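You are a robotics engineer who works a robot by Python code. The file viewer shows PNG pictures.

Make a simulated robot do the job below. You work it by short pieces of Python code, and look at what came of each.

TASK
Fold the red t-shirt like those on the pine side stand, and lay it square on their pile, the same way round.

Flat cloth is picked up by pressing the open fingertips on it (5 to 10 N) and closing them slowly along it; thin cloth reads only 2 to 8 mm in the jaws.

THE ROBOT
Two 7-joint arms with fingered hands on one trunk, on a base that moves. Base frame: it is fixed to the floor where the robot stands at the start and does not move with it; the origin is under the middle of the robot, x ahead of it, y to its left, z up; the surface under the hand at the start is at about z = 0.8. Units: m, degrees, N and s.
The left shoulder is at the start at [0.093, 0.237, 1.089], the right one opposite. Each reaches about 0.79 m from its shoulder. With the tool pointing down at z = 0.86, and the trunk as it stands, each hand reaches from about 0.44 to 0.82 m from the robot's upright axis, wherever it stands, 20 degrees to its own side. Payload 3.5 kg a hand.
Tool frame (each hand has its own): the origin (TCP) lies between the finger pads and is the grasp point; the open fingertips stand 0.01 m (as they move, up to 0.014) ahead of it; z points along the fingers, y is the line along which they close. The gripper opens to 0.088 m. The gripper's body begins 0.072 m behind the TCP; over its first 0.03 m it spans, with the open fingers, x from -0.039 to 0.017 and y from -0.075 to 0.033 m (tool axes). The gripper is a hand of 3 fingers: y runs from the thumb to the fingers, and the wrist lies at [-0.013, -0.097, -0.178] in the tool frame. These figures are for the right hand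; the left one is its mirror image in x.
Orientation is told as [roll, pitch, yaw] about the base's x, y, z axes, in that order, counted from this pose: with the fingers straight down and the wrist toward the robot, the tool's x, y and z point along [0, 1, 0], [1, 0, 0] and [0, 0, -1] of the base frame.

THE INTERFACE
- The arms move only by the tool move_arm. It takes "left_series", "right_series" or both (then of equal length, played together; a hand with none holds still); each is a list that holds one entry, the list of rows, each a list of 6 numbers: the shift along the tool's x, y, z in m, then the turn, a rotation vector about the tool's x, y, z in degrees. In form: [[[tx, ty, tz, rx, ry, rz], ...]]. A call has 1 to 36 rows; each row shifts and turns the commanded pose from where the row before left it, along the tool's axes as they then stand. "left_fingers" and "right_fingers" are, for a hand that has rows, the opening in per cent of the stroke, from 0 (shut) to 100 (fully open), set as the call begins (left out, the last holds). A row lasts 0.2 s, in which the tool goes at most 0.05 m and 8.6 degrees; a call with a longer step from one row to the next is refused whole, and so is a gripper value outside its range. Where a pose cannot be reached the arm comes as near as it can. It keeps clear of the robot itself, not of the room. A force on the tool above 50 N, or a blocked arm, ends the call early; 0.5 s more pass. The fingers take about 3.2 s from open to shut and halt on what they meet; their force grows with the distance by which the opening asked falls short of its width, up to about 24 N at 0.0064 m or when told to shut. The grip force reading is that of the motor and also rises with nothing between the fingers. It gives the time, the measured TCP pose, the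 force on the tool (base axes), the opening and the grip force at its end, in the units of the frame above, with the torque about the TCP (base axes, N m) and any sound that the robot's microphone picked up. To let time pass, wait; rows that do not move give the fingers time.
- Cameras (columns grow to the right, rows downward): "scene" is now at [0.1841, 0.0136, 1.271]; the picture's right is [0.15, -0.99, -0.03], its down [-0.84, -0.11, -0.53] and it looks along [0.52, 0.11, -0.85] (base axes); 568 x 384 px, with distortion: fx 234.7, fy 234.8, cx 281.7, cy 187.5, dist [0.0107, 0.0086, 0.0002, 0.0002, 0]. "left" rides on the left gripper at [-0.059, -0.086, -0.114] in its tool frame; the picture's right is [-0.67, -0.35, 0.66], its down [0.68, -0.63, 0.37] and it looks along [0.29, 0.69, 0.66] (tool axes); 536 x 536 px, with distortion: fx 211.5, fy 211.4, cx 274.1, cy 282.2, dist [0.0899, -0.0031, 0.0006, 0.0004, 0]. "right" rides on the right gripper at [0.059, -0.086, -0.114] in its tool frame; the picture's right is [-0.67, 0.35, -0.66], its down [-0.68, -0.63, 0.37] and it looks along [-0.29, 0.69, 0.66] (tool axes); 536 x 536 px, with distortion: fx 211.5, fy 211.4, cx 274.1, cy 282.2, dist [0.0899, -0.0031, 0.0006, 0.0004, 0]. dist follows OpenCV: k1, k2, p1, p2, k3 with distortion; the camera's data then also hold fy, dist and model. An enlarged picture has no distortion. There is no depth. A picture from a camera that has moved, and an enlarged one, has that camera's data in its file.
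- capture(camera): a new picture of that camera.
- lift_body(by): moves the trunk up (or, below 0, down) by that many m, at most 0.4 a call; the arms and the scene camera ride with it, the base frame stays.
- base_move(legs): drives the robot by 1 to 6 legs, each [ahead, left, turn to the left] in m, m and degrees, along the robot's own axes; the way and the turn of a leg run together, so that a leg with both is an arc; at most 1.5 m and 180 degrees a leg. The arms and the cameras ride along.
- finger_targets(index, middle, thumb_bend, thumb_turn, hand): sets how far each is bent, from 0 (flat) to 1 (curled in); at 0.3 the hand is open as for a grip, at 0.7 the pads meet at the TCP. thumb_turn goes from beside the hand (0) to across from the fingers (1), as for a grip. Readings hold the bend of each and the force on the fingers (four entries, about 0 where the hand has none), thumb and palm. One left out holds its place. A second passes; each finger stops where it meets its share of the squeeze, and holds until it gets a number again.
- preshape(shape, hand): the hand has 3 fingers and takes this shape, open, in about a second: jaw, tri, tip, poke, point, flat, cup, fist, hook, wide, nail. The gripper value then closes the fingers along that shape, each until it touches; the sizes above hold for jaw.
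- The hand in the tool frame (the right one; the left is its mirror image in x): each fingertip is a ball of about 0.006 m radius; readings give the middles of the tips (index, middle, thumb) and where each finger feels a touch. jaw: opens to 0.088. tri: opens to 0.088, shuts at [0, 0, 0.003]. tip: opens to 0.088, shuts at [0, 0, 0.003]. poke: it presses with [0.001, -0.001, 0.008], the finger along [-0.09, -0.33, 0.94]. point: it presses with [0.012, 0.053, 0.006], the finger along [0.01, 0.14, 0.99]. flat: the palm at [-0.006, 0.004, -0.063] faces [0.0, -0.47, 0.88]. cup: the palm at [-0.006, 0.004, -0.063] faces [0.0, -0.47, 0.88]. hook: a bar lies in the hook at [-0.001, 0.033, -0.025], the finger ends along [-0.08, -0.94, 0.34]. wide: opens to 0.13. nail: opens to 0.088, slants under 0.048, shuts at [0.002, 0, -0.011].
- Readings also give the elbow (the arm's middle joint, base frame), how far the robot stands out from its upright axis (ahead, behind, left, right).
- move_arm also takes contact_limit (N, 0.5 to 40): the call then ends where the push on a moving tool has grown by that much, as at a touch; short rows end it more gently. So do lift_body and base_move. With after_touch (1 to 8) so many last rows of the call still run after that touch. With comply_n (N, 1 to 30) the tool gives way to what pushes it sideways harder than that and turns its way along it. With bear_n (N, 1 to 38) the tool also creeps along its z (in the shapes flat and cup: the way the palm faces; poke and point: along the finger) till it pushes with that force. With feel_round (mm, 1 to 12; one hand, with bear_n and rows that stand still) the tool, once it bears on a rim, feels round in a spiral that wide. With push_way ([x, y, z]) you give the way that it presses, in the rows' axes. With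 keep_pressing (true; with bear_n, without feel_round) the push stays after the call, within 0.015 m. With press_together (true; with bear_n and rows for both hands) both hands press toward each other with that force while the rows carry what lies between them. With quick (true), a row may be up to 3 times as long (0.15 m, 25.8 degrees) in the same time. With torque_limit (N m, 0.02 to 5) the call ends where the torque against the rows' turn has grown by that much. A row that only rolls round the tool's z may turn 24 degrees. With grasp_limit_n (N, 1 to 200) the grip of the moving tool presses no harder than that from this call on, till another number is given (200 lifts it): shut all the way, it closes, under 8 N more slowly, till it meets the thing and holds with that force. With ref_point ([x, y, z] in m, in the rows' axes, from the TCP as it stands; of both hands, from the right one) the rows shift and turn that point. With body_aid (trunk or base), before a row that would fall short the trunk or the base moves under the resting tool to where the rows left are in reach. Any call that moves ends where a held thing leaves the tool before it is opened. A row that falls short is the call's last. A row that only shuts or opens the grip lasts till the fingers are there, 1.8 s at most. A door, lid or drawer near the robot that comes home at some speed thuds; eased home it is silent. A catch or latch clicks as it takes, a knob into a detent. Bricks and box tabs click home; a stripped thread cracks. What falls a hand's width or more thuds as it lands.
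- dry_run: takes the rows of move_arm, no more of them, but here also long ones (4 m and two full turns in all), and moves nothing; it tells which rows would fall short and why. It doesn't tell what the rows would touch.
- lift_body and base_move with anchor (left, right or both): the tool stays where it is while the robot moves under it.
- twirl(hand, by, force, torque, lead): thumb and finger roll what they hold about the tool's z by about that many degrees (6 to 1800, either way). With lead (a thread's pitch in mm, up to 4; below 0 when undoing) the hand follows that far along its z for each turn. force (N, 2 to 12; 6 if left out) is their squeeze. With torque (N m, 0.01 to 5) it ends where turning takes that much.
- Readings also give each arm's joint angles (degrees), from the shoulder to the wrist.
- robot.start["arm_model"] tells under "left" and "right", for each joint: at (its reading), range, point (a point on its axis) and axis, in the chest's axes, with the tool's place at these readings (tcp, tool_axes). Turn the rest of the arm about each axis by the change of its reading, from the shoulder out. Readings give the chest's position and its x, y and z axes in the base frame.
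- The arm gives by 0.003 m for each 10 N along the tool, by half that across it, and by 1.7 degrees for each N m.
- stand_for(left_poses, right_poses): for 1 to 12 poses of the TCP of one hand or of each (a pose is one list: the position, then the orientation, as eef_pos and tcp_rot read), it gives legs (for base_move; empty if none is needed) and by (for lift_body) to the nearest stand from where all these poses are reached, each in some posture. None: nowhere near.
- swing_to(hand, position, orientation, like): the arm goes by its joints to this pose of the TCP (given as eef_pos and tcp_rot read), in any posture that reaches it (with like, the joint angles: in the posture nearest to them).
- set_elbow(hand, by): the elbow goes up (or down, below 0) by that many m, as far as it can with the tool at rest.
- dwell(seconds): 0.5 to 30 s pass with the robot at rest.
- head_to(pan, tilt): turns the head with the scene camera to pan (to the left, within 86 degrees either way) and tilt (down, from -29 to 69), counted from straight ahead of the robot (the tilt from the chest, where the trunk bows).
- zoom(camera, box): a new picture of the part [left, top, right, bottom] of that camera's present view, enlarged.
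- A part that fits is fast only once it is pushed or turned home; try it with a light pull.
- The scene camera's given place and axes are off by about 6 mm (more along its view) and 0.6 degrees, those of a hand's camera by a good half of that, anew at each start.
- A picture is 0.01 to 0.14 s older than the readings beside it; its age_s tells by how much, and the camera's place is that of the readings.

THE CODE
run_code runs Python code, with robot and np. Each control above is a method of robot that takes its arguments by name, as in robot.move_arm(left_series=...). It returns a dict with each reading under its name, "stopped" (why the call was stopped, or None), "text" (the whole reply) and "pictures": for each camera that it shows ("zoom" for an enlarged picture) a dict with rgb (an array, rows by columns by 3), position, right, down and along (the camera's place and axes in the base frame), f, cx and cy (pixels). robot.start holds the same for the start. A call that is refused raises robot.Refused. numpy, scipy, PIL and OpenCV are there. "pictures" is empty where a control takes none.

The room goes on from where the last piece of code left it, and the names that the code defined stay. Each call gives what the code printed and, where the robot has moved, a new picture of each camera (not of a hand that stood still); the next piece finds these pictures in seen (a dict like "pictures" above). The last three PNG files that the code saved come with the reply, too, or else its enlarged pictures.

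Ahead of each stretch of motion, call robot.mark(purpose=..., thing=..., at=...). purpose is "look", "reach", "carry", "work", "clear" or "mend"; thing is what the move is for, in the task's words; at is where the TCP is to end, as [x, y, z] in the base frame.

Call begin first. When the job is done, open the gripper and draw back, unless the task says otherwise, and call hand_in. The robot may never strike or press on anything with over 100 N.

Request:
begin()

```text
The code runs in /workdir/runs/start0.
t: 0.0
left_eef_pos: [0.4905, 0.2711, 1.0374]
left_tcp_rot: [-0.1, 0.0, 0.0]
left_ft_force: [0.0, 0.0, 0.0]
left_torque: [0.0, 0.0, 0.0]
left_grip_width: 0.0876
left_grip_force: 0.0
left_shape: jaw
left_bend: [0.3, 0.3, 0.3, 0.97]
left_finger forces: [0.0, 0.0, 0.0, 0.0, 0.0, 0.1]
left_fingertips: [[-0.0052, 0.0486, 0.0024], [0.0086, 0.0499, 0.0025], [0.0007, -0.0504, 0.0017]]
left_joint angles: [63.5, 78.5, -19.2, 124.0, 111.3, -116.0, 92.6]
left_elbow: [0.246, 0.498, 1.091]
right_eef_pos: [0.5021, -0.1781, 1.0741]
right_tcp_rot: [0.0, 0.2, -0.1]
right_ft_force: [0.0, 0.0, 0.0]
right_torque: [0.0, 0.0, 0.0]
right_grip_width: 0.0876
right_grip_force: 0.0
right_shape: jaw
right_bend: [0.3, 0.3, 0.3, 0.97]
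right_finger forces: [0.1, 0.0, 0.0, 0.0, 0.1, 0.1]
right_fingertips: [[0.0049, 0.0493, 0.0021], [-0.0092, 0.0499, 0.0028], [-0.0002, -0.0502, 0.0003]]
right_joint angles: [113.8, 77.9, -72.3, 120.3, -128.1, 98.6, -139.7]
right_elbow: [0.277, -0.447, 1.216]
trunk travel left (down, up): [-0.17, 0.284]
robot x, y, heading: [0.0018, 0.001, 0.0]
stands out: [0.57, 0.23, 0.57, 0.51]
chest position: [0.0378, 0.0004, 1.0894]
chest axes: [[0.9765, -0.0001, -0.2153], [0.0, 1.0, -0.0003], [0.2153, 0.0003, 0.9765]]
head pan, tilt: [8.9, 45.8]
at 0 s; pictures: scene, right, left
```

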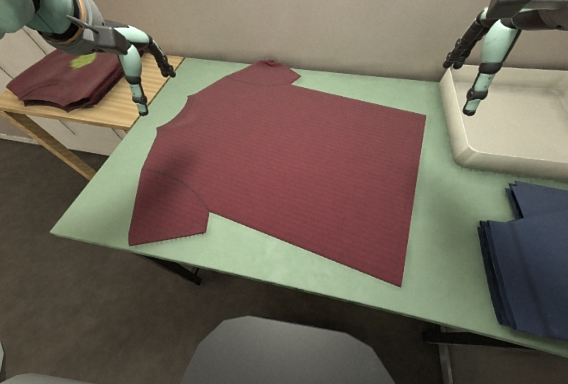

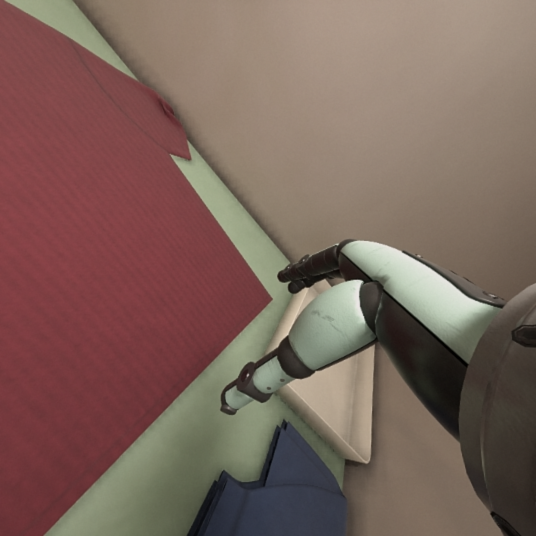

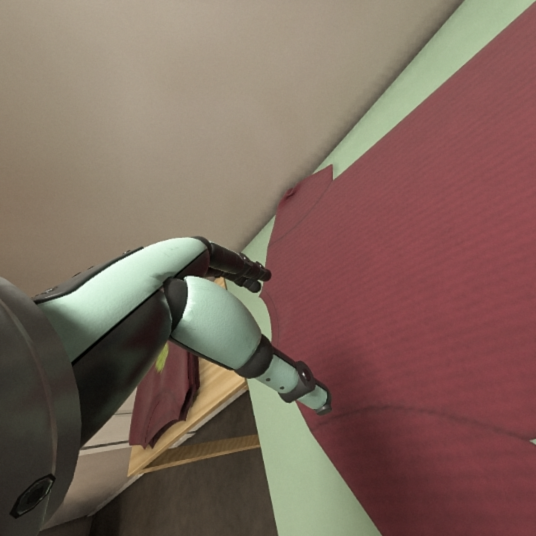

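```python
import numpy as np, cv2
from PIL import Image
print(robot.start.keys())
for k,v in robot.start['pictures'].items():
    print(k,{a:(b if a!='rgb' else b.shape) for a,b in v.items()})
print(robot.start['arm_model'])
r=robot.zoom(camera='scene',box=[0,20,190,148])
print(r['text'])
z1=r['pictures']['zoom']; print({a:(b if a!='rgb' else b.shape) for a,b in z1.items()})
r=robot.zoom(camera='left',box=[110,320,270,480])
z2=r['pictures']['zoom']
r=robot.zoom(camera='scene',box=[110,40,450,300])
z3=r['pictures']['zoom']
```

```text
dict_keys(['stopped', 'text', 't', 'left_eef_pos', 'left_tcp_rot', 'left_ft_force', 'left_torque', 'left_grip_width', 'left_grip_force', 'left_shape', 'left_bend', 'left_finger forces', 'left_fingertips', 'left_joint angles', 'left_elbow', 'right_eef_pos', 'right_tcp_rot', 'right_ft_force', 'right_torque', 'right_grip_width', 'right_grip_force', 'right_shape', 'right_bend', 'right_finger forces', 'right_fingertips', 'right_joint angles', 'right_elbow', 'trunk travel left (down, up)', 'robot x, y, heading', 'stands out', 'chest position', 'chest axes', 'head pan, tilt', 'pictures', 'arm_model'])
scene {'position': array([0.1841, 0.0136, 1.271 ]), 'right': array([ 0.1518, -0.9879, -0.0331]), 'down': array([-0.842 , -0.1117, -0.5277]), 'along': array([ 0.5176,  0.108 , -0.8488]), 'f': 234.7, 'cx': 281.7, 'cy': 187.5, 'fy': 234.8, 'dist': array([0.0107, 0.0086, 0.0002, 0.0002, 0.    ]), 'model': 'radial', 'age_s': 0.038, 'rgb': (384, 568, 3)}
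right {'position': array([ 0.4169, -0.119 ,  1.1893]), 'right': array([ 0.3498, -0.6705,  0.6543]), 'down': array([-0.6318, -0.6844, -0.3637]), 'along': array([ 0.6916, -0.2862, -0.6631]), 'f': 211.5, 'cx': 274.1, 'cy': 282.2, 'fy': 211.4, 'dist': array([ 0.0899, -0.0031,  0.0006,  0.0004,  0.    ]), 'model': 'radial', 'age_s': 0.023, 'rgb': (536, 536, 3)}
left {'position': array([0.4044, 0.2119, 1.1514]), 'right': array([-0.3475, -0.6717, -0.6543]), 'down': array([-0.6304,  0.6839, -0.3672]), 'along': array([ 0.6941,  0.285 , -0.6611]), 'f': 211.5, 'cx': 274.1, 'cy': 282.2, 'fy': 211.4, 'dist': array([ 0.0899, -0.0031,  0.0006,  0.0004,  0.    ]), 'model': 'radial', 'age_s': 0.023, 'rgb': (536, 536, 3)}
{'left': {'at': [63.54, 78.51, -19.21, 124.02, 111.33, -115.97, 92.6], 'range': [[-66.0, 170.0], [-23.0, 147.0], [-147.0, 147.0], [2.0, 144.0], [-164.0, 164.0], [-164.0, 164.0], [-172.0, 172.0]], 'point': [[0.036, 0.1727, 0.0006], [0.0537, 0.2368, 0.0113], [0.0925, 0.3182, 0.0164], [0.2026, 0.4977, 0.0469], [0.2532, 0.4398, 0.1042], [0.3155, 0.2833, 0.2012], [0.3574, 0.2833, 0.1656]], 'axis': [[0.0011, -0.9552, -0.2958], [0.4426, -0.2648, 0.8568], [-0.4294, -0.9013, -0.0568], [0.5978, -0.2365, -0.766], [-0.3209, 0.805, -0.4989], [-0.9414, 0.0383, -0.3352], [-0.762, 0.0006, 0.6476]], 'slides': [False, False, False, False, False, False, False], 'tcp': [0.449, 0.2704, 0.0489], 'tool_axes': [[-0.0005, 1.0, -0.0015], [0.9758, 0.0008, 0.2188], [0.2188, -0.0014, -0.9758]]}, 'right': {'at': [113.83, 77.89, -72.26, 120.33, -128.1, 98.58, -139.74], 'range': [[-66.0, 170.0], [-23.0, 147.0], [-147.0, 147.0], [2.0, 144.0], [-164.0, 164.0], [-164.0, 164.0], [-172.0, 172.0]], 'point': [[0.036, -0.1734, 0.0005], [0.0541, -0.2325, 0.0273], [0.0944, -0.3025, 0.0678], [0.2068, -0.4477, 0.1752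], [0.2567, -0.3726, 0.2079], [0.3195, -0.1914, 0.2397], [0.3612, -0.1915, 0.204]], 'axis': [[-0.001, -0.9554, 0.2952], [0.4071, -0.27, -0.8726], [0.4461, -0.7749, 0.4479], [-0.6306, 0.083, 0.7717], [0.3229, 0.9322, 0.1636], [0.0175, 0.662, -0.7493], [0.7597, -0.0006, -0.6503]], 'slides': [False, False, False, False, False, False, False], 'tcp': [0.4524, -0.1788, 0.087], 'tool_axes': [[0.0022, 1.0, 0.0016], [0.9765, -0.0025, 0.2154], [0.2154, 0.0011, -0.9765]]}}
3.01 times; it has an f, cx and cy of its own
{'position': array([0.1841, 0.0136, 1.271 ]), 'right': array([ 0.1518, -0.9879, -0.0331]), 'down': array([-0.842 , -0.1117, -0.5277]), 'along': array([ 0.5176,  0.108 , -0.8488]), 'f': 705.5, 'cx': 831.2, 'cy': 498.2, 'age_s': 0.038, 'rgb': (383, 568, 3)}
at 0 s; pictures: 002_zoom.png, 003_zoom.png, 004_zoom.png
```

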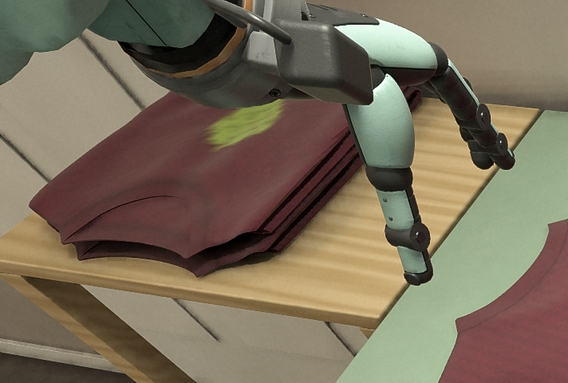

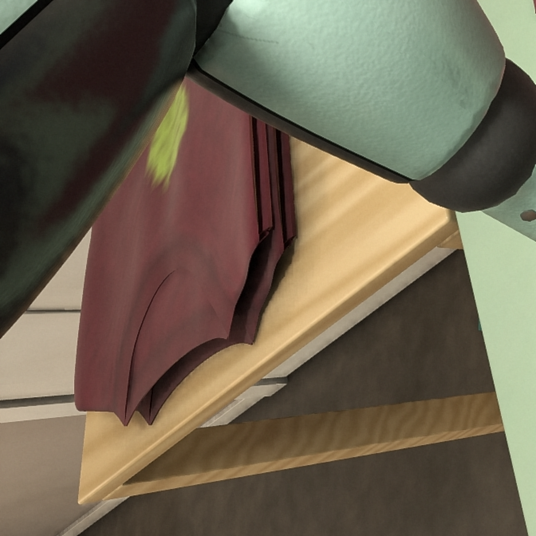

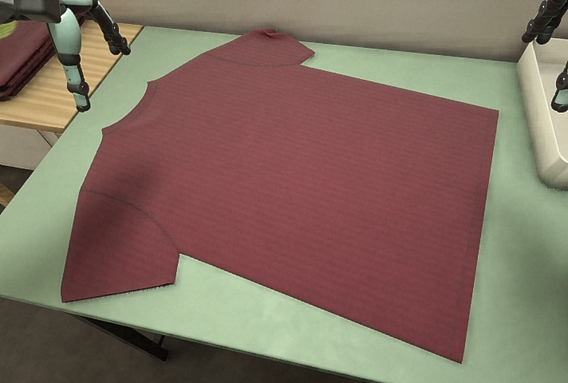

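```python
def proj(cam,P):
    P=np.asarray(P,float); d=P-cam['position']
    x=d@cam['right']; y=d@cam['down']; z=d@cam['along']
    x=x/z;y=y/z
    if 'dist' in cam and cam['dist'] is not None:
        k1,k2,p1,p2,k3=cam['dist']; r2=x*x+y*y
        rad=1+k1*r2+k2*r2*r2+k3*r2**3
        x,y=x*rad+2*p1*x*y+p2*(r2+2*x*x), y*rad+p1*(r2+2*y*y)+2*p2*x*y
    u=cam['f']*x+cam['cx']; v=cam.get('fy',cam['f'])*y+cam['cy']
    return np.stack([np.where(z>0,u,-1e4),np.where(z>0,v,-1e4)],-1)
def ray(cam,uv):
    K=np.array([[cam['f'],0,cam['cx']],[0,cam.get('fy',cam['f']),cam['cy']],[0,0,1]])
    D=np.array(cam.get('dist',np.zeros(5)),float)
    p=cv2.undistortPointsIter(np.array([[uv]],float),K,D,None,None,(3,50,1e-9))[0,0]
    d=p[0]*cam['right']+p[1]*cam['down']+cam['along']
    return d/np.linalg.norm(d)
def bp(cam,uv,z):
    d=ray(cam,uv); t=(z-cam['position'][2])/d[2]
    return cam['position']+t*d
def tri(obs):
    A=np.zeros((3,3));b=np.zeros(3)
    for c,uv in obs:
        d=ray(c,uv);M=np.eye(3)-np.outer(d,d);A+=M;b+=M@c['position']
    p=np.linalg.solve(A,b)
    return p,[np.round(proj(c,p)-np.array(uv),1) for c,uv in obs]
def ortho(cam,z,xr,yr,res=0.0015,grid=0.1,name=None,pts=None):
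    xs=np.arange(xr[1],xr[0],-res); ys=np.arange(yr[1],yr[0],-res)
    X,Y=np.meshgrid(xs,ys,indexing='ij')
    uv=proj(cam,np.stack([X,Y,np.full_like(X,z)],-1)).astype(np.float32)
    im=cv2.remap(np.ascontiguousarray(cam['rgb']),uv[...,0],uv[...,1],cv2.INTER_CUBIC)
    if grid:
        ov=im.copy()
        for x in np.arange(np.ceil(xr[0]/grid)*grid,xr[1],grid):
            r=int(round((xr[1]-x)/res)); cv2.line(ov,(0,r),(im.shape[1],r),(255,255,255),1); cv2.putText(im,'%.2f'%x,(2,r-2),0,0.4,(255,255,0),1); cv2.putText(ov,'%.2f'%x,(2,r-2),0,0.4,(255,255,0),1)
        for y in np.arange(np.ceil(yr[0]/grid)*grid,yr[1],grid):
            c=int(round((yr[1]-y)/res)); cv2.line(ov,(c,0),(c,im.shape[0]),(255,255,255),1); cv2.putText(im,'%.2f'%y,(c+2,12),0,0.4,(255,255,0),1); cv2.putText(ov,'%.2f'%y,(c+2,12),0,0.4,(255,255,0),1)
        im=cv2.addWeighted(im,0.75,ov,0.25,0)
    if pts is not None:
        for p in pts: cv2.circle(im,(int(round((yr[1]-p[1])/res)),int(round((xr[1]-p[0])/res))),3,(0,255,255),1)
    if name: Image.fromarray(im).save(name)
    return im
S0=robot.start['pictures']
ortho(S0['scene'],0.8,(0.2,1.3),(-0.6,1.2),name='o1.png')
print(tri([(S0['scene'],(426,115)),(S0['right'],(271,298))]))
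print(tri([(S0['scene'],(300,77)),(S0['right'],(190,160)),(S0['left'],(332,165))]))
print(tri([(S0['scene'],(209,212)),(S0['left'],(530,440))]))
r=robot.zoom(camera='scene',box=[225,45,315,105]);Image.fromarray(r['pictures']['zoom']['rgb']).save('a.png')
r=robot.zoom(camera='right',box=[120,70,220,170]);Image.fromarray(r['pictures']['zoom']['rgb']).save('b.png')
```

```text
(array([ 0.80468363, -0.31666473,  0.76531448]), [array([0.3, 0.1]), array([-0.1, -0.3])])
(array([0.9084452 , 0.07386499, 0.80426095]), [array([ 1.6, -1.6]), array([-1.1, -0.9]), array([0.5, 2.4])])
(array([0.38312409, 0.21812369, 0.81121725]), [array([ 1.3, -0.7]), array([0.4, 4.1])])
at 0 s; pictures: o1.png, a.png, b.png
```

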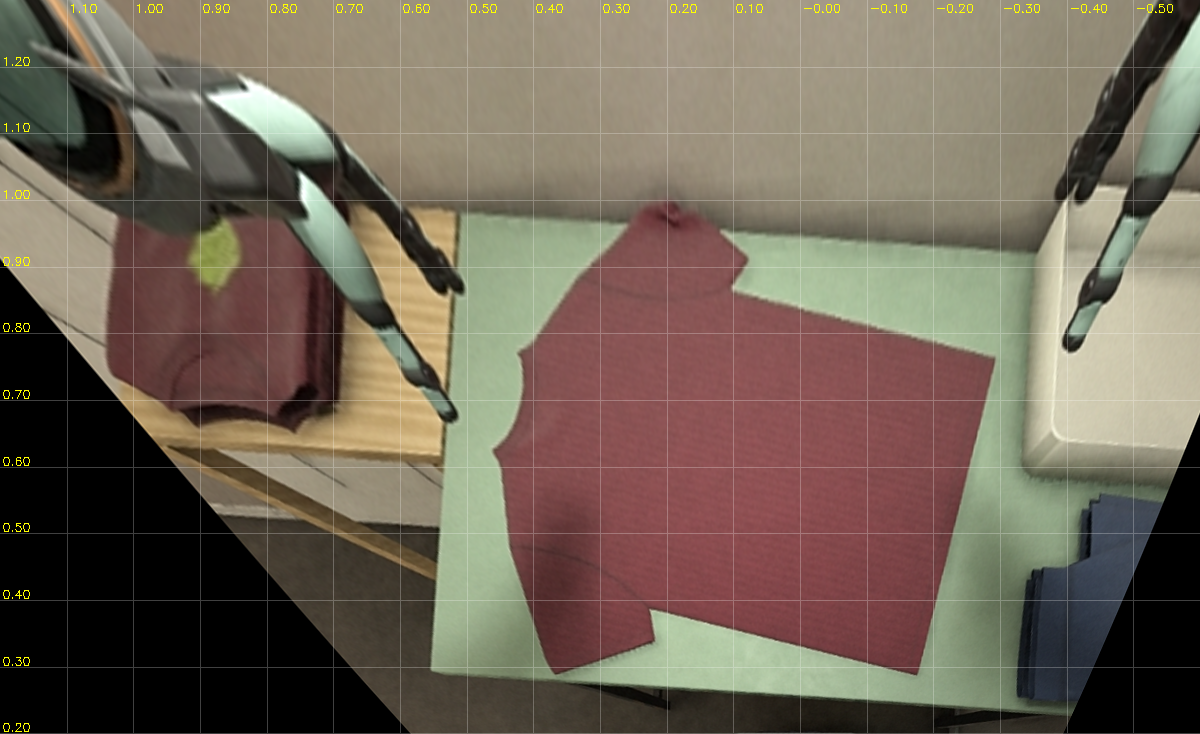

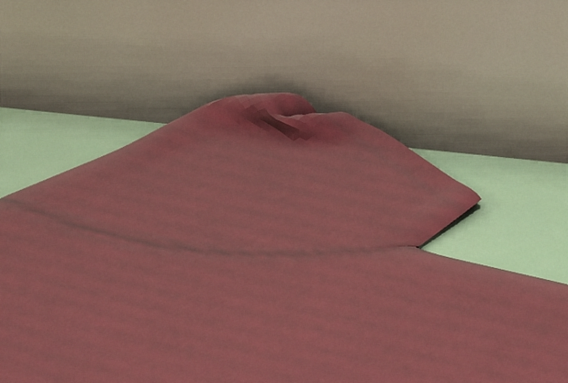

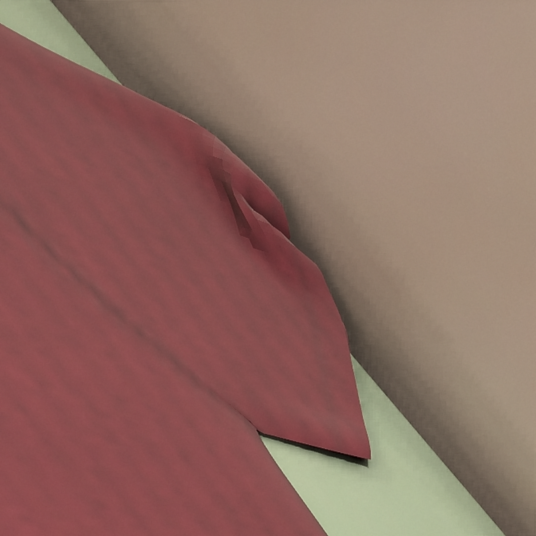

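```python
def Z(cam,box,name=None,scale=2):
    r=robot.zoom(camera=cam,box=box); c=r['pictures']['zoom']
    if name:
        im=Image.fromarray(c['rgb']); im=im.resize((im.width*scale,im.height*scale),Image.LANCZOS); im.save(name)
    return c
za=Z('scene',[0,45,130,133],'a.png')
zb=Z('left',[120,340,220,460],'b.png')
zc=Z('scene',[55,55,145,116],'c.png')
for c in (za,zb,zc): print(c['rgb'].shape)
```

```text
(383, 568, 3)
(536, 536, 3)
(383, 568, 3)
at 0 s; pictures: a.png, b.png, c.png
```

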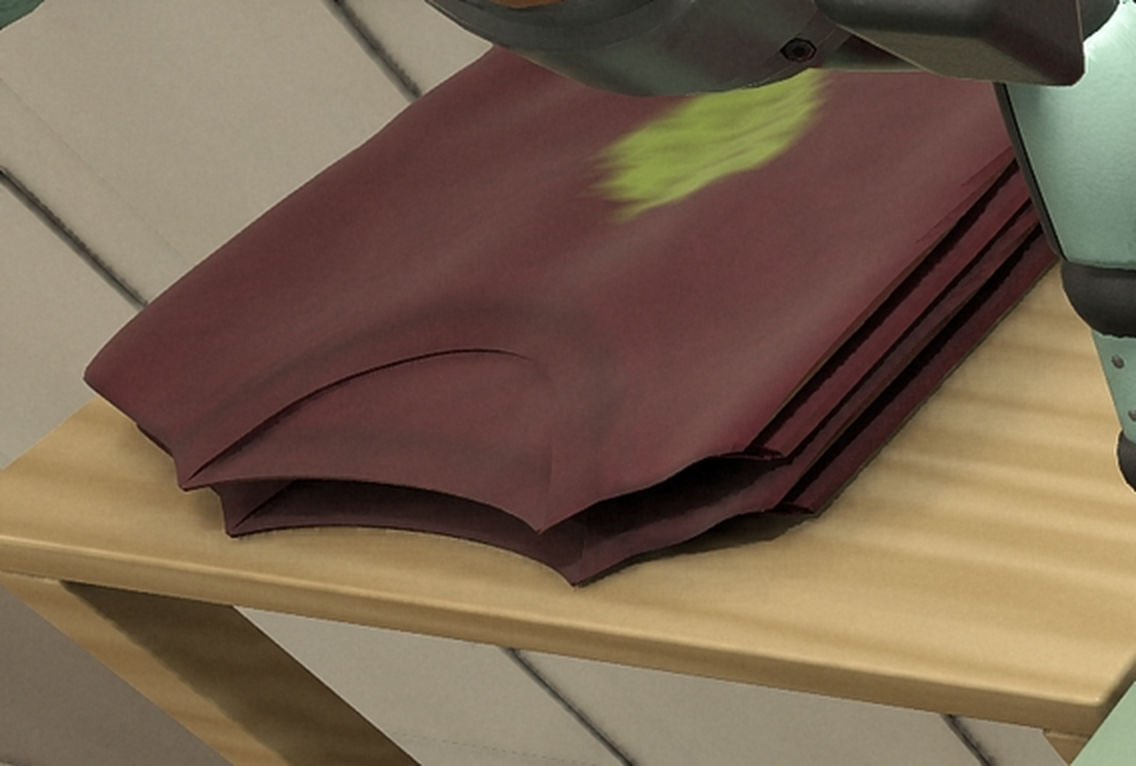

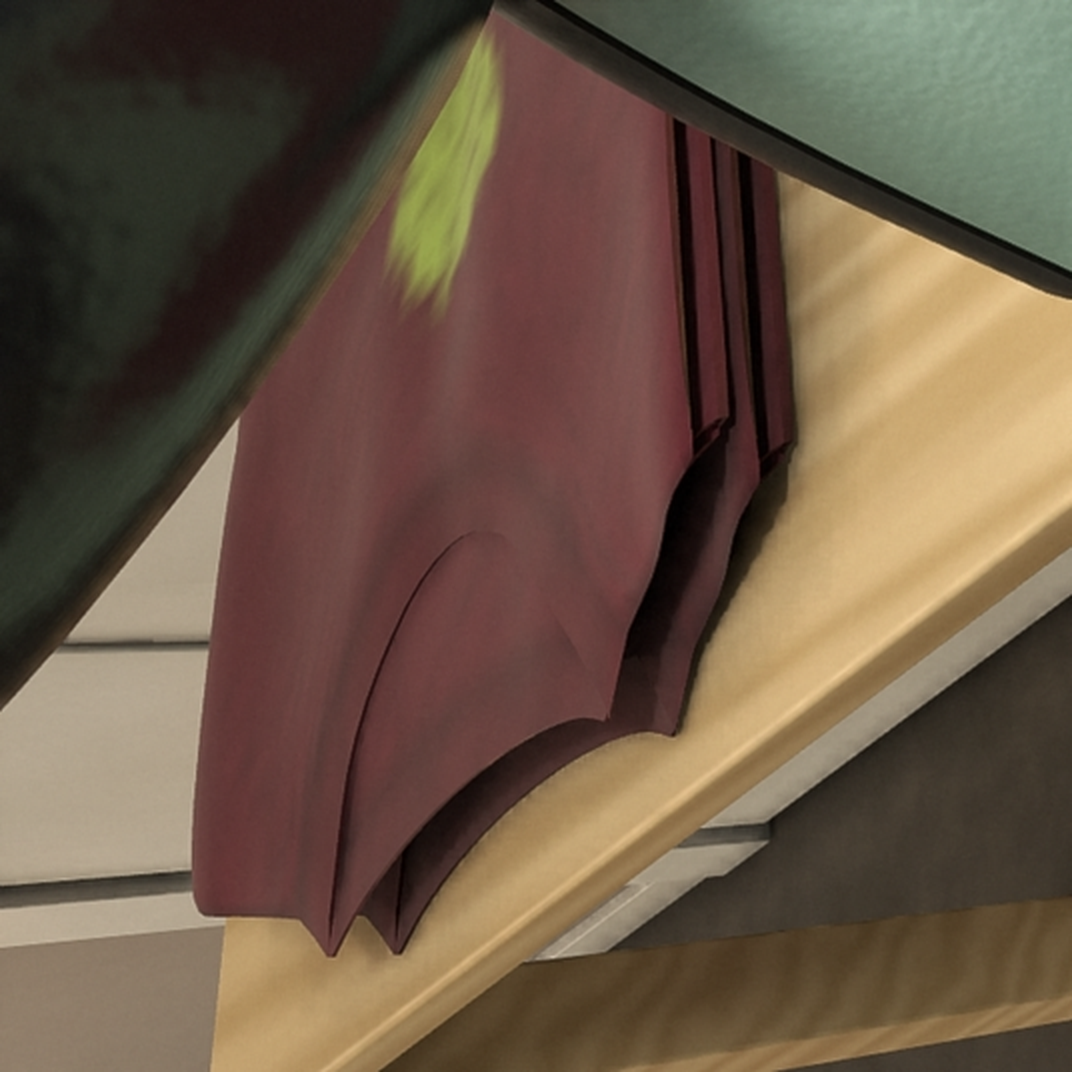

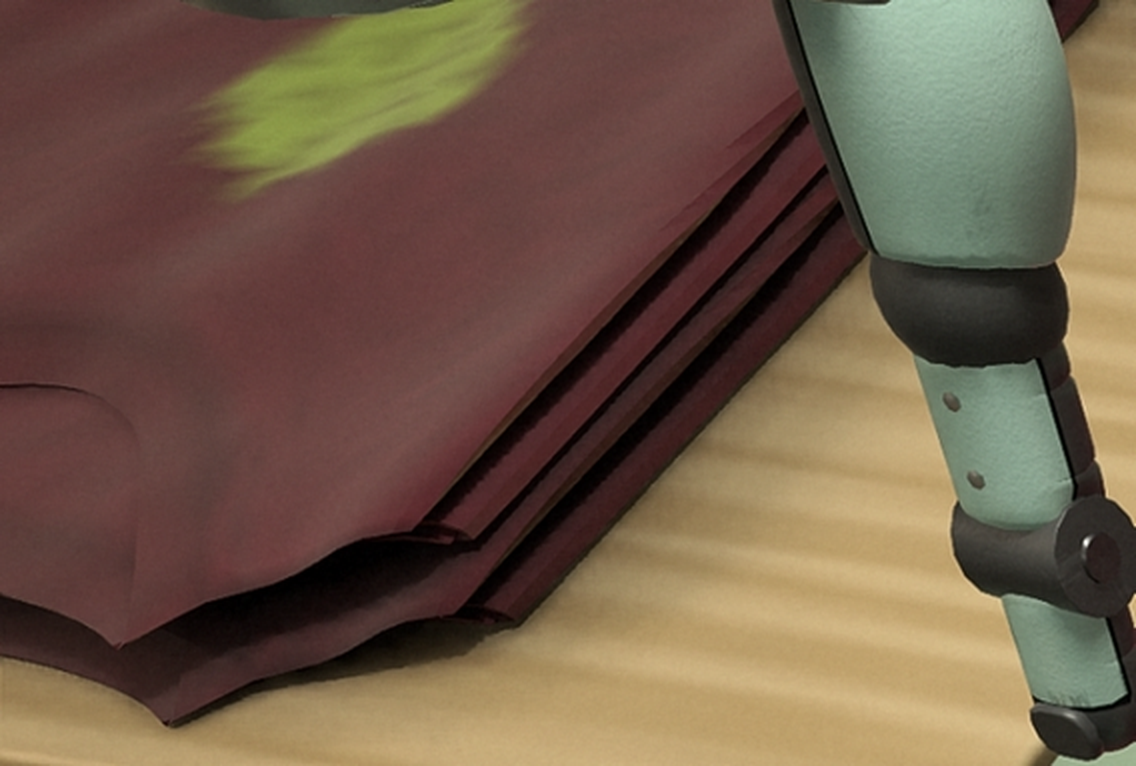

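```python
def T2(a,b,ca=za,cb=zb):
    p,e=tri([(ca,((a[0]-.5)/2,(a[1]-.5)/2)),(cb,((b[0]-.5)/2,(b[1]-.5)/2))]); return np.round(p,4),e
for n,a,b in [('top neck L',(187,490),(331,957)),('top neck R',(541,532),(607,720)),('low neck L',(233,537),(398,954)),('low neck R',(577,586),(675,737)),('top cornerL',(85,378),(200,912)),('top corner R',(745,452),(693,455)),('top ply2 R',(785,460),(729,420)),('low ply2 R',(815,514),(795,442)),('print',(622,218),(440,315))]:
    print(n,*T2(a,b))
for z in (0.80,0.82,0.84):
    print(z,[np.round(bp(za,(a[0]/2,a[1]/2),z),3) for a in [(187,490),(541,532),(85,378),(745,452),(500,45),(1010,150)]])
zd=Z('scene',[100,20,200,87],'a.png')
ze=Z('left',[190,260,280,400],'b.png')
```

```text
top neck L [0.6494 0.8809 0.8309] [array([-2.5, -1.9]), array([ 3. , -0.2])]
top neck R [0.6499 0.7495 0.8243] [array([-2.4, -1.5]), array([ 2.8, -0.7])]
low neck L [0.6501 0.886  0.8096] [array([-2.2, -1.6]), array([ 2.6, -0.4])]
low neck R [0.6443 0.7483 0.8058] [array([-2.3, -1.2]), array([ 2.5, -0.8])]
top cornerL [0.6853 0.9359 0.8443] [array([-1.1, -1. ]), array([1.4, 0. ])]
top corner R [0.6943 0.6983 0.8268] [array([-2.4, -1.3]), array([ 2.6, -0.8])]
top ply2 R [0.7056 0.6993 0.8145] [array([-1.9, -0.9]), array([ 2. , -0.7])]
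low ply2 R [0.6974 0.6948 0.7977] [array([-1.3, -0.5]), array([ 1.2, -0.6])]
print [0.7962 0.7999 0.8442] [array([-1.8, -1.8]), array([2.4, 0.2])]
0.8 [array([0.68 , 0.938, 0.8  ]), array([0.674, 0.786, 0.8  ]), array([0.736, 1.029, 0.8  ]), array([0.724, 0.737, 0.8  ]), array([0.975, 1.019, 0.8  ]), array([0.919, 0.738, 0.8  ])]
0.82 [array([0.659, 0.899, 0.82 ]), array([0.653, 0.754, 0.82 ]), array([0.713, 0.986, 0.82 ]), array([0.701, 0.706, 0.82 ]), array([0.941, 0.976, 0.82 ]), array([0.888, 0.707, 0.82 ])]
0.84 [array([0.638, 0.859, 0.84 ]), array([0.632, 0.721, 0.84 ]), array([0.689, 0.943, 0.84 ]), array([0.678, 0.675, 0.84 ]), array([0.908, 0.933, 0.84 ]), array([0.857, 0.676, 0.84 ])]
at 0 s; pictures: a.png, b.png
```

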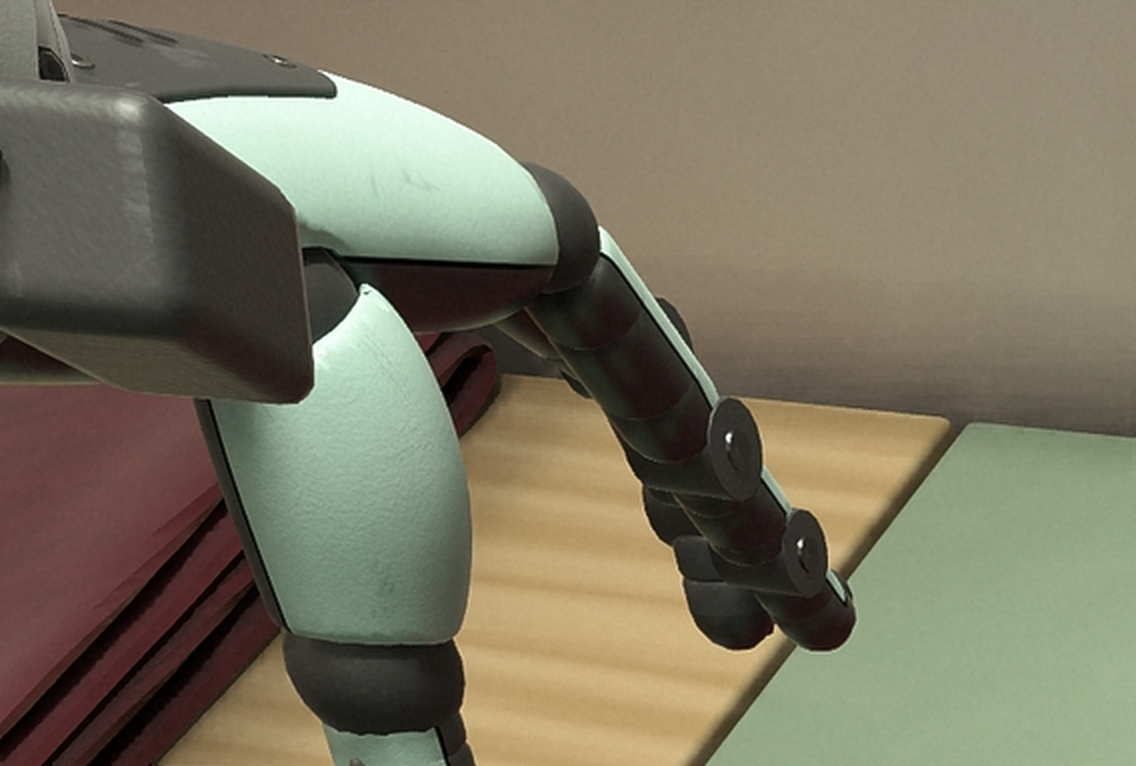

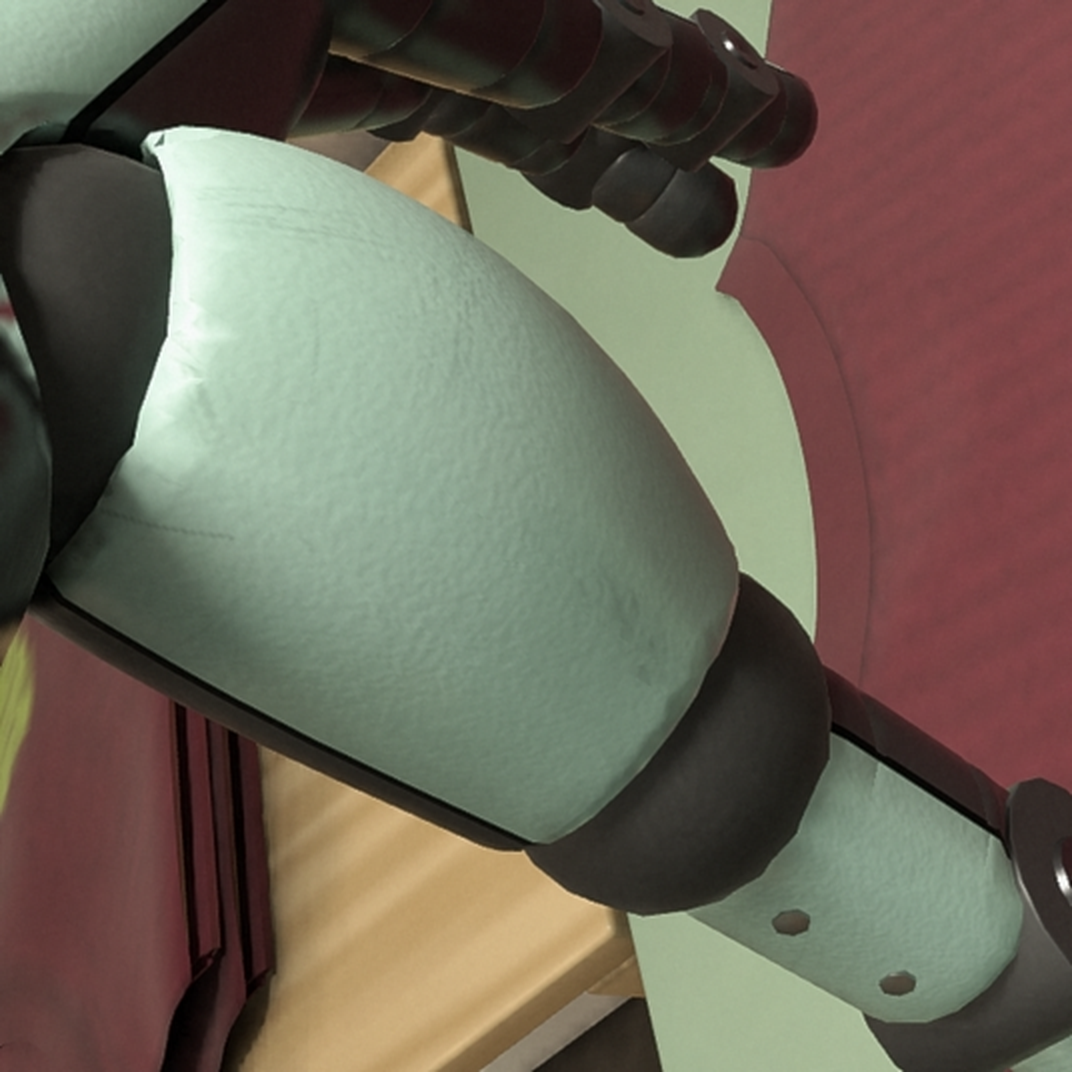

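```python
def mosaic(items,name,half=14):
    ims=[];cams=[]
    for cam,(u,v) in items:
        c=robot.zoom(camera=cam,box=[u-45,v-45,u+45,v+45])['pictures']['zoom']
        cams.append(c)
        h,w=c['rgb'].shape[:2]
        im=np.zeros((400,400,3),np.uint8)
        y0=max(0,h//2-200);x0=w//2-200
        crop=c['rgb'][y0:y0+400,x0:x0+400]; im[:crop.shape[0],:crop.shape[1]]=crop
        c['off']=(x0,y0); ims.append(im)
    while len(ims)%3: ims.append(np.zeros((400,400,3),np.uint8))
    Image.fromarray(np.vstack([np.hstack(ims[i:i+3]) for i in range(0,len(ims),3)])).save(name)
    return cams
def mp(cams,u,v):
    i=int(v//400)*3+int(u//400); c=cams[i]
    return c,(u%400+c['off'][0],v%400+c['off'][1])
M=mosaic([('scene',(300,77)),('right',(190,160)),('left',(332,165)),('scene',(426,115)),('right',(271,298)),('scene',(401,286)),('scene',(172,112)),('left',(259,297)),('scene',(168,228))],'a.png')
```

```text
at 0 s; pictures: a.png
```

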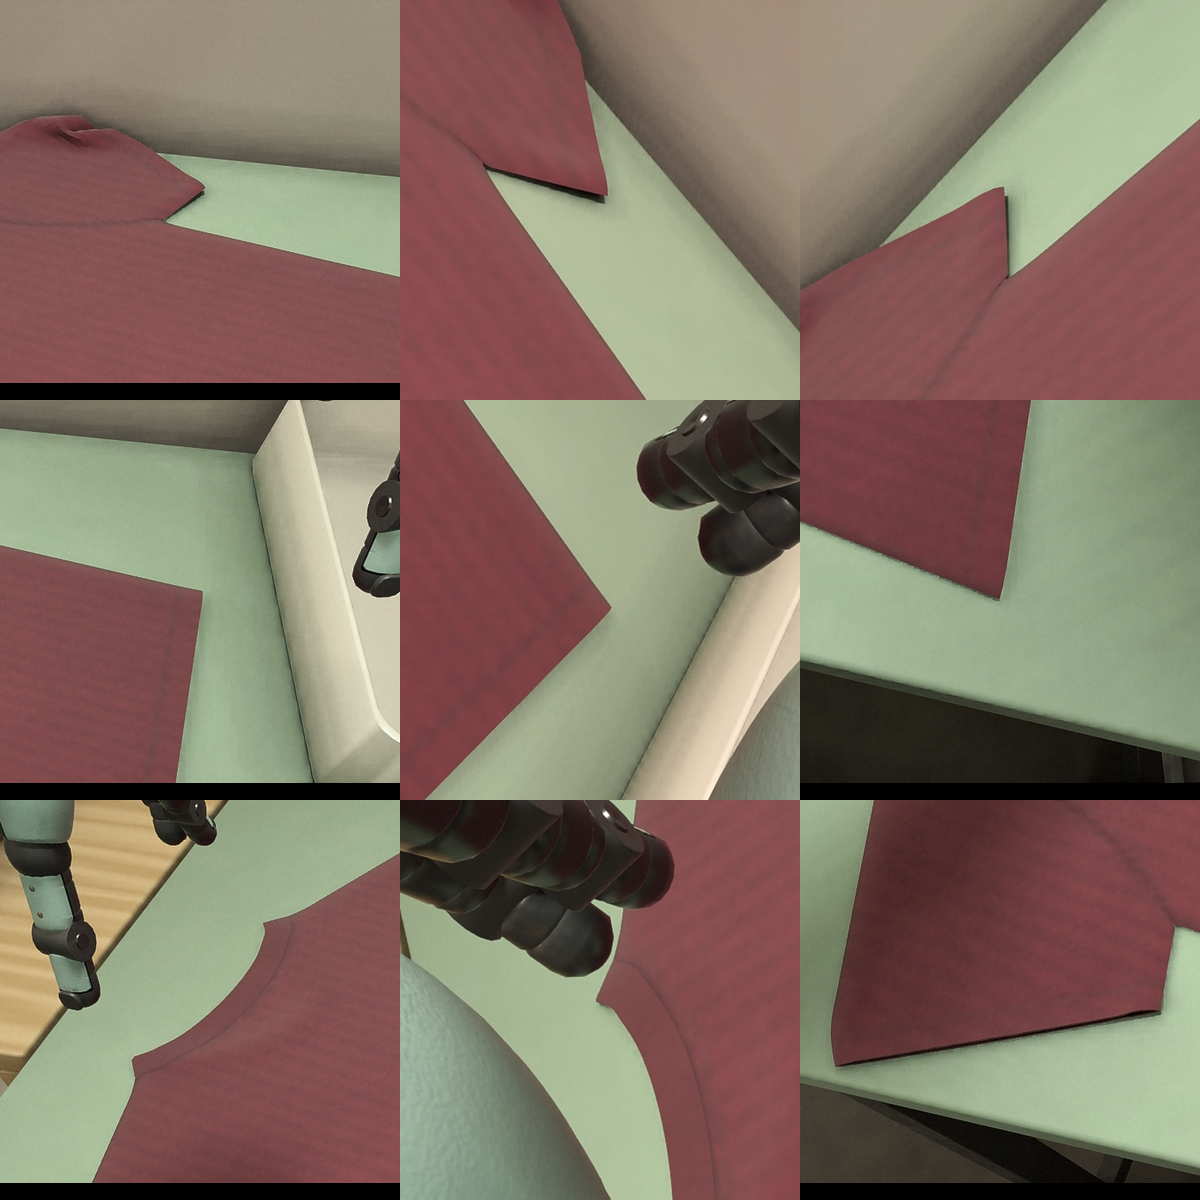

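```python
print('slv',tri([mp(M,204,187),mp(M,607,194),mp(M,1003,187)]))
print('slv RL',tri([mp(M,607,194),mp(M,1003,187)]))
print('pit',tri([mp(M,165,221),mp(M,484,164),mp(M,1007,278)]))
print('pit RL',tri([mp(M,484,164),mp(M,1007,278)]))
print('hem far',tri([mp(M,202,592),mp(M,611,607)]))
print('neck far',tri([mp(M,264,923),mp(M,597,1000)]))
for z in (0.79,0.80,0.81):
    print(z,{n:np.round(bp(*mp(M,*q),z)[:2],3).tolist() for n,q in dict(hemF=(202,592),hemN=(1000,599),neckF=(264,923),neckN=(132,1060),slvN1=(836,1064),slvN2=(1160,1010),pitN=(1175,926),pitF=(165,221),slvF2=(204,187)).items()})
```

```text
slv (array([0.90971167, 0.071295  , 0.80584043]), [array([ 6.5, -6.2]), array([-6.7, -3. ]), array([ 1.7, 11.3])])
slv RL (array([0.91085031, 0.06881758, 0.80791245]), [array([ 1.7, -2.3]), array([2.3, 2. ])])
pit (array([0.8708444 , 0.09874537, 0.80150666]), [array([ 3.6, -6.5]), array([-4.2,  0.2]), array([3.3, 9.8])])
pit RL (array([0.87111153, 0.09732235, 0.80433765]), [array([ 1.7, -2.3]), array([2.3, 1.9])])
hem far (array([ 0.82227521, -0.32907962,  0.74981184]), [array([3.9, 1.7]), array([-2.4, -5.2])])
neck far (array([0.77248897, 0.42197779, 0.80039485]), [array([ 1.9, -2.9]), array([1.3, 6.2])])
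0.79 {'hemF': [0.774, -0.3], 'hemN': [0.289, -0.18], 'neckF': [0.782, 0.431], 'neckN': [0.631, 0.47], 'slvN1': [0.292, 0.375], 'slvN2': [0.342, 0.221], 'pitN': [0.389, 0.228], 'pitF': [0.879, 0.103], 'slvF2': [0.926, 0.077]}
0.8 {'hemF': [0.762, -0.294], 'hemN': [0.287, -0.176], 'neckF': [0.769, 0.423], 'neckN': [0.622, 0.46], 'slvN1': [0.289, 0.367], 'slvN2': [0.339, 0.217], 'pitN': [0.385, 0.224], 'pitF': [0.865, 0.101], 'slvF2': [0.91, 0.076]}
0.81 {'hemF': [0.75, -0.287], 'hemN': [0.285, -0.172], 'neckF': [0.757, 0.414], 'neckN': [0.612, 0.451], 'slvN1': [0.287, 0.36], 'slvN2': [0.335, 0.212], 'pitN': [0.38, 0.219], 'pitF': [0.85, 0.099], 'slvF2': [0.895, 0.075]}
at 0 s; pictures: none, as the robot has not moved
```

```python
from scipy.spatial.transform import Rotation as Rot, Slerp
from scipy.optimize import least_squares
R0=np.array([[0,1,0],[1,0,0],[0,0,-1]],float).T
def Rm(rpy): return Rot.from_euler('xyz',rpy,degrees=True).as_matrix()@R0
def rpy_of(R): return Rot.from_matrix(R@R0.T).as_euler('xyz',degrees=True)
ST=dict(robot.start)
def upd(r,show=True):
    global ST
    ST=dict(ST); ST.update({k:v for k,v in r.items() if k!='pictures'})
    if show:
        print('t',r.get('t'),'stopped',r.get('stopped'),'base',r.get('robot x, y, heading'))
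        for h in ('left','right'):
            if h+'_eef_pos' in r: print(' ',h,r[h+'_eef_pos'],r[h+'_tcp_rot'],'F',r[h+'_ft_force'],'w',r[h+'_grip_width'],'gf',r[h+'_grip_force'],'ff',r.get(h+'_finger forces'))
    return r
def pose(h): return np.array(ST[h+'_eef_pos'],float),Rm(ST[h+'_tcp_rot'])
def rows_from(p,R,Ps,Rs):
    rows=[]
    for q,Q in zip(Ps,Rs):
        rows.append([float(x) for x in np.r_[R.T@(q-p),Rot.from_matrix(R.T@Q).as_rotvec(degrees=True)]]); p,R=np.array(q),Q
    return rows
AM=robot.start['arm_model']
def fk(h,q):
    m=AM[h];T=np.eye(4);pts=[]
    for a,p,ax,qq in zip(m['at'],m['point'],m['axis'],q):
        ax=np.array(ax)/np.linalg.norm(ax);p=np.array(p)
        pts.append(T[:3,:3]@p+T[:3,3])
        Rr=Rot.from_rotvec(ax*np.radians(qq-a)).as_matrix();A=np.eye(4);A[:3,:3]=Rr;A[:3,3]=p-Rr@p;T=T@A
    return T[:3,:3]@np.array(m['tcp'])+T[:3,3],T[:3,:3]@np.array(m['tool_axes']).T,np.array(pts)
def chest(base=None,dz=0):
    c=np.array(ST['chest position'],float);C=np.array(ST['chest axes'],float).T
    if base is None: return c+[0,0,dz],C
    b=ST['robot x, y, heading'];Rz=Rot.from_euler('z',base[2]-b[2],degrees=True).as_matrix()
    return Rz@(c-[b[0],b[1],0])+[base[0],base[1],dz],Rz@C
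def ik(h,p,R,ch,q0):
    c,C=ch;pl=C.T@(np.array(p)-c);Rl=C.T@R;rg=np.array(AM[h]['range'],float);q0=np.clip(np.array(q0,float),rg[:,0]+3.1,rg[:,1]-3.1)
    def f(q):
        a,A,_=fk(h,q);return np.r_[(a-pl)*100,Rot.from_matrix(A@Rl.T).as_rotvec()*20,(q-q0)*0.001]
    s=least_squares(f,q0,bounds=(rg[:,0]+3,rg[:,1]-3),max_nfev=60)
    e=f(s.x);return s.x,np.linalg.norm(e[:3])*10,np.degrees(np.linalg.norm(e[3:6])/20),fk(h,s.x)[2]@C.T+c
def chk(h,poses,base=None,dz=0,q=None,verbose=True):
    q=ST[h+'_joint angles'] if q is None else q;ch=chest(base,dz);worst=0
    for p,R in poses:
        if np.shape(R)==(3,): R=Rm(R)
        q,ep,er,pts=ik(h,p,R,ch,q);worst=max(worst,ep+er)
        if verbose: print(h,np.round(p,3),np.round(rpy_of(R)),'err %.0fmm %.0fdeg'%(ep,er),np.round(q),'elb',np.round(pts[3],2))
    return worst,q
O=np.array([0.5245,-0.235]);U=np.array([0.2435,0.9699]);V=np.array([0.9699,-0.2435])
def W(u,v,z): return np.r_[O+u*U+v*V,z]
def uv(p): d=np.array(p[:2])-O;return np.round([d@U,d@V],3)
for n,p in dict(hemF=[0.762,-0.294],hemN=[0.287,-0.176],neckF=[0.769,0.423],neckN=[0.622,0.46],slvN1=[0.289,0.367],slvN2=[0.339,0.217],pitN=[0.385,0.224],pitF=[0.865,0.101],slvF2=[0.91,0.076],shN=[0.48,0.435],shF=[0.88,0.325]).items(): print(n,uv(p))
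Lp=[(W(.515,-.33,.81),[0,0,-14]),(W(.515,-.17,1.0),[0,10,-14]),(W(.515,.0,.83),[0,30,-14])]
Rp=[(W(.04,-.21,.81),[0,0,-14]),(W(.04,-.17,.89),[0,10,-14]),(W(.04,-.09,.83),[0,30,-14])]
for b in ([0,0,0],[-0.05,0.08,-5],[-0.08,0.12,-10]):
    print(b);chk('left',Lp,b);chk('right',Rp,b)
print(robot.stand_for(left_poses=[list(p)+r for p,r in Lp],right_poses=[list(p)+r for p,r in Rp])['text'])
```

```text
hemF [0.001 0.245]
hemN [-0.001 -0.245]
neckF [0.698 0.077]
neckN [ 0.698 -0.075]
slvN1 [ 0.527 -0.375]
slvN2 [ 0.393 -0.29 ]
pitN [ 0.411 -0.247]
pitF [0.409 0.248]
slvF2 [0.396 0.298]
shN [ 0.639 -0.206]
shF [0.63  0.208]
[0, 0, 0]
left [0.33  0.345 0.81 ] [  0.   0. -14.] err 3mm 1deg [-27. 144. -18. 141. -29. -38. 167.] elb [0.21 0.43 1.27]
left [0.485 0.306 1.   ] [  0.  10. -14.] err 6mm 4deg [ -9. 144.  11. 107. -50.  42. 169.] elb [0.17 0.41 1.31]
left [0.65  0.264 0.83 ] [ -0.  30. -14.] err 106mm 21deg [-63. 144.  54.  84. -63.  39. 169.] elb [0.27 0.43 1.19]
right [ 0.331 -0.145  0.81 ] [  0.   0. -14.] err 24mm 6deg [ 144.    6. -144.  141. -148.   59.  -10.] elb [ 0.32 -0.09  1.26]
right [ 0.369 -0.155  0.89 ] [  0.  10. -14.] err 10mm 3deg [ 152.   44. -144.  141. -124.   47.  -57.] elb [ 0.29 -0.28  1.34]
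right [ 0.447 -0.174  0.83 ] [ -0.  30. -14.] err 0mm 0deg [ 129.   54. -137.  114.  -93.   45. -106.] elb [ 0.34 -0.35  1.25]
[-0.05, 0.08, -5]
left [0.33  0.345 0.81 ] [  0.   0. -14.] err 13mm 3deg [ -6.  72.   0. 141.  65. -73.  62.] elb [0.06 0.6  0.99]
left [0.485 0.306 1.   ] [  0.  10. -14.] err 0mm 0deg [  65.   72.  -25.  111.  114. -116.   77.] elb [0.26 0.53 1.07]
left [0.65  0.264 0.83 ] [ -0.  30. -14.] err 4mm 1deg [ 90.  24. -32.  11.  78. -95.  22.] elb [0.37 0.29 1.06]
right [ 0.331 -0.145  0.81 ] [  0.   0. -14.] err 8mm 5deg [ 131.   46. -144.  140. -161.   67.  -51.] elb [ 0.27 -0.26  1.25]
right [ 0.369 -0.155  0.89 ] [  0.  10. -14.] err 0mm 0deg [ 144.   61. -144.  133. -129.   49.  -81.] elb [ 0.2  -0.31  1.3 ]
right [ 0.447 -0.174  0.83 ] [ -0.  30. -14.] err 0mm 0deg [ 118.   58. -126.   97.  -90.   55. -134.] elb [ 0.26 -0.32  1.2 ]
[-0.08, 0.12, -10]
left [0.33  0.345 0.81 ] [  0.   0. -14.] err 13mm 3deg [ -0.  60.   0. 141.  67. -90.  66.] elb [0.07 0.6  0.93]
left [0.485 0.306 1.   ] [  0.  10. -14.] err 0mm 0deg [  64.   68.  -22.  109.  113. -122.   82.] elb [0.27 0.54 1.06]
left [0.65  0.264 0.83 ] [ -0.  30. -14.] err 10mm 3deg [ 90.  26. -25.  11.  72. -93.  23.] elb [0.35 0.3  1.06]
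right [ 0.331 -0.145  0.81 ] [  0.   0. -14.] err 4mm 3deg [ 122.   58. -134.  131. -161.   64.  -71.] elb [ 0.19 -0.31  1.22]
right [ 0.369 -0.155  0.89 ] [  0.  10. -14.] err 0mm 0deg [ 131.   66. -128.  122. -124.   55. -102.] elb [ 0.15 -0.32  1.25]
right [ 0.447 -0.174  0.83 ] [ -0.  30. -14.] err 0mm 0deg [ 109.   53. -113.   81.  -91.   65. -150.] elb [ 0.22 -0.3   1.16]
legs: [[0.075, -0.075, 0.0], [0.0, 0.0, -15.0]]
by: 0.0
at 0 s; pictures: scene
```

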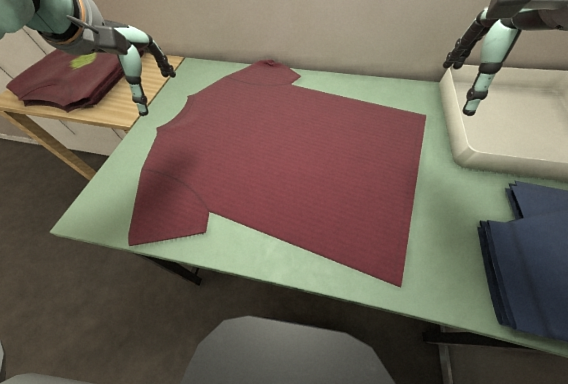

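```python
import time
_A={h:(np.array(AM[h]['at']),np.array(AM[h]['point']),np.array([np.array(a)/np.linalg.norm(a) for a in AM[h]['axis']]),np.array(AM[h]['tcp']),np.array(AM[h]['tool_axes']).T,np.array(AM[h]['range'],float)) for h in AM}
def skew(a): return np.array([[0,-a[2],a[1]],[a[2],0,-a[0]],[-a[1],a[0],0]])
_K={h:[(skew(a),skew(a)@skew(a)) for a in _A[h][2]] for h in AM}
def fkj(h,q):
    at,P,AX,tcp,TA,rg=_A[h];R=np.eye(3);t=np.zeros(3);pts=np.zeros((7,3));axs=np.zeros((7,3));th=np.radians(q-at)
    for i in range(7):
        pts[i]=R@P[i]+t;axs[i]=R@AX[i];K,K2=_K[h][i]
        R=R@(np.eye(3)+np.sin(th[i])*K+(1-np.cos(th[i]))*K2);t=pts[i]-R@P[i]
    p=R@tcp+t;return p,R@TA,pts,axs
def ik(h,p,R,ch,q0,n=40):
    c,C=ch;pl=C.T@(np.array(p)-c);Rl=C.T@R;rg=_A[h][5];lo,hi=rg[:,0]+4,rg[:,1]-4;q=np.clip(np.array(q0,float),lo,hi)
    for it in range(n):
        a,A,pts,axs=fkj(h,q);er=cv2.Rodrigues(Rl@A.T)[0][:,0];e=np.r_[pl-a,0.2*er]
        if np.linalg.norm(e)<3e-4: break
        J=np.vstack([np.cross(axs,a-pts).T,0.2*axs.T])
        for k in range(2):
            dq=J.T@np.linalg.solve(J@J.T+3e-4*np.eye(6),e)
            m=((q<=lo+1e-6)&(dq<0))|((q>=hi-1e-6)&(dq>0))
            if not m.any(): break
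            J[:,m]=0
        dq=np.degrees(dq);dq*=min(1,10/max(1e-9,np.abs(dq).max()));q=np.clip(q+dq,lo,hi)
    return q,np.linalg.norm(e[:3])*1000,np.degrees(np.linalg.norm(er)),pts@C.T+c
def interp(poses,n=3):
    out=[poses[0]]
    for (p,a),(q,b) in zip(poses[:-1],poses[1:]):
        for s in np.linspace(0,1,n+1)[1:]: out.append((np.array(p)*(1-s)+np.array(q)*s,np.array(a)*(1-s)+np.array(b)*s))
    return out
def rel_start(h,base):
    b=ST['robot x, y, heading'];Rz=Rot.from_euler('z',base[2]-b[2],degrees=True).as_matrix()
    p=Rz@(np.array(ST[h+'_eef_pos'])-[b[0],b[1],0])+[base[0],base[1],0];r=np.array(ST[h+'_tcp_rot'],float)+[0,0,base[2]-b[2]]
    return (p,r)
Lp=[(W(.515,-.33,.81),[0,0,-22]),(W(.515,-.40,.86),[0,20,-22]),(W(.515,-.22,.98),[0,20,-22]),(W(.515,-.04,.83),[0,20,-22]),(W(.515,.02,.83),[0,0,-22])]
Rp=[(W(.04,-.21,.81),[0,0,-8]),(W(.04,-.28,.84),[0,20,-8]),(W(.04,-.22,.89),[0,25,-8]),(W(.04,-.14,.83),[0,30,-8]),(W(.04,-.07,.83),[0,20,-8])]
t0=time.time()
for hd in (0,-14):
  for by in (-0.05,0.05,0.15):
    s=''
    for bx in (-0.05,-0.1,-0.15):
        b=[bx,by,hd]
        s+='  x%.2f L%3.0f R%3.0f'%(bx,chk('left',interp([rel_start('left',b)]+Lp),b,verbose=False)[0],chk('right',interp([rel_start('right',b)]+Rp),b,verbose=False)[0])
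    print(hd,by,s)
print(time.time()-t0)
```

```text
0 -0.05   x-0.05 L  0 R  2  x-0.10 L 15 R  0  x-0.15 L 55 R  0
0 0.05   x-0.05 L189 R 34  x-0.10 L  5 R  9  x-0.15 L 47 R  1
0 0.15   x-0.05 L 31 R 28  x-0.10 L  9 R  8  x-0.15 L 50 R  1
-14 -0.05   x-0.05 L 40 R  0  x-0.10 L 79 R  0  x-0.15 L 18 R  0
-14 0.05   x-0.05 L 57 R  6  x-0.10 L 95 R  0  x-0.15 L  4 R  0
-14 0.15   x-0.05 L 96 R 10  x-0.10 L131 R  1  x-0.15 L  4 R  5
1.0187177658081055
at 0 s; pictures: none, as the robot has not moved
```

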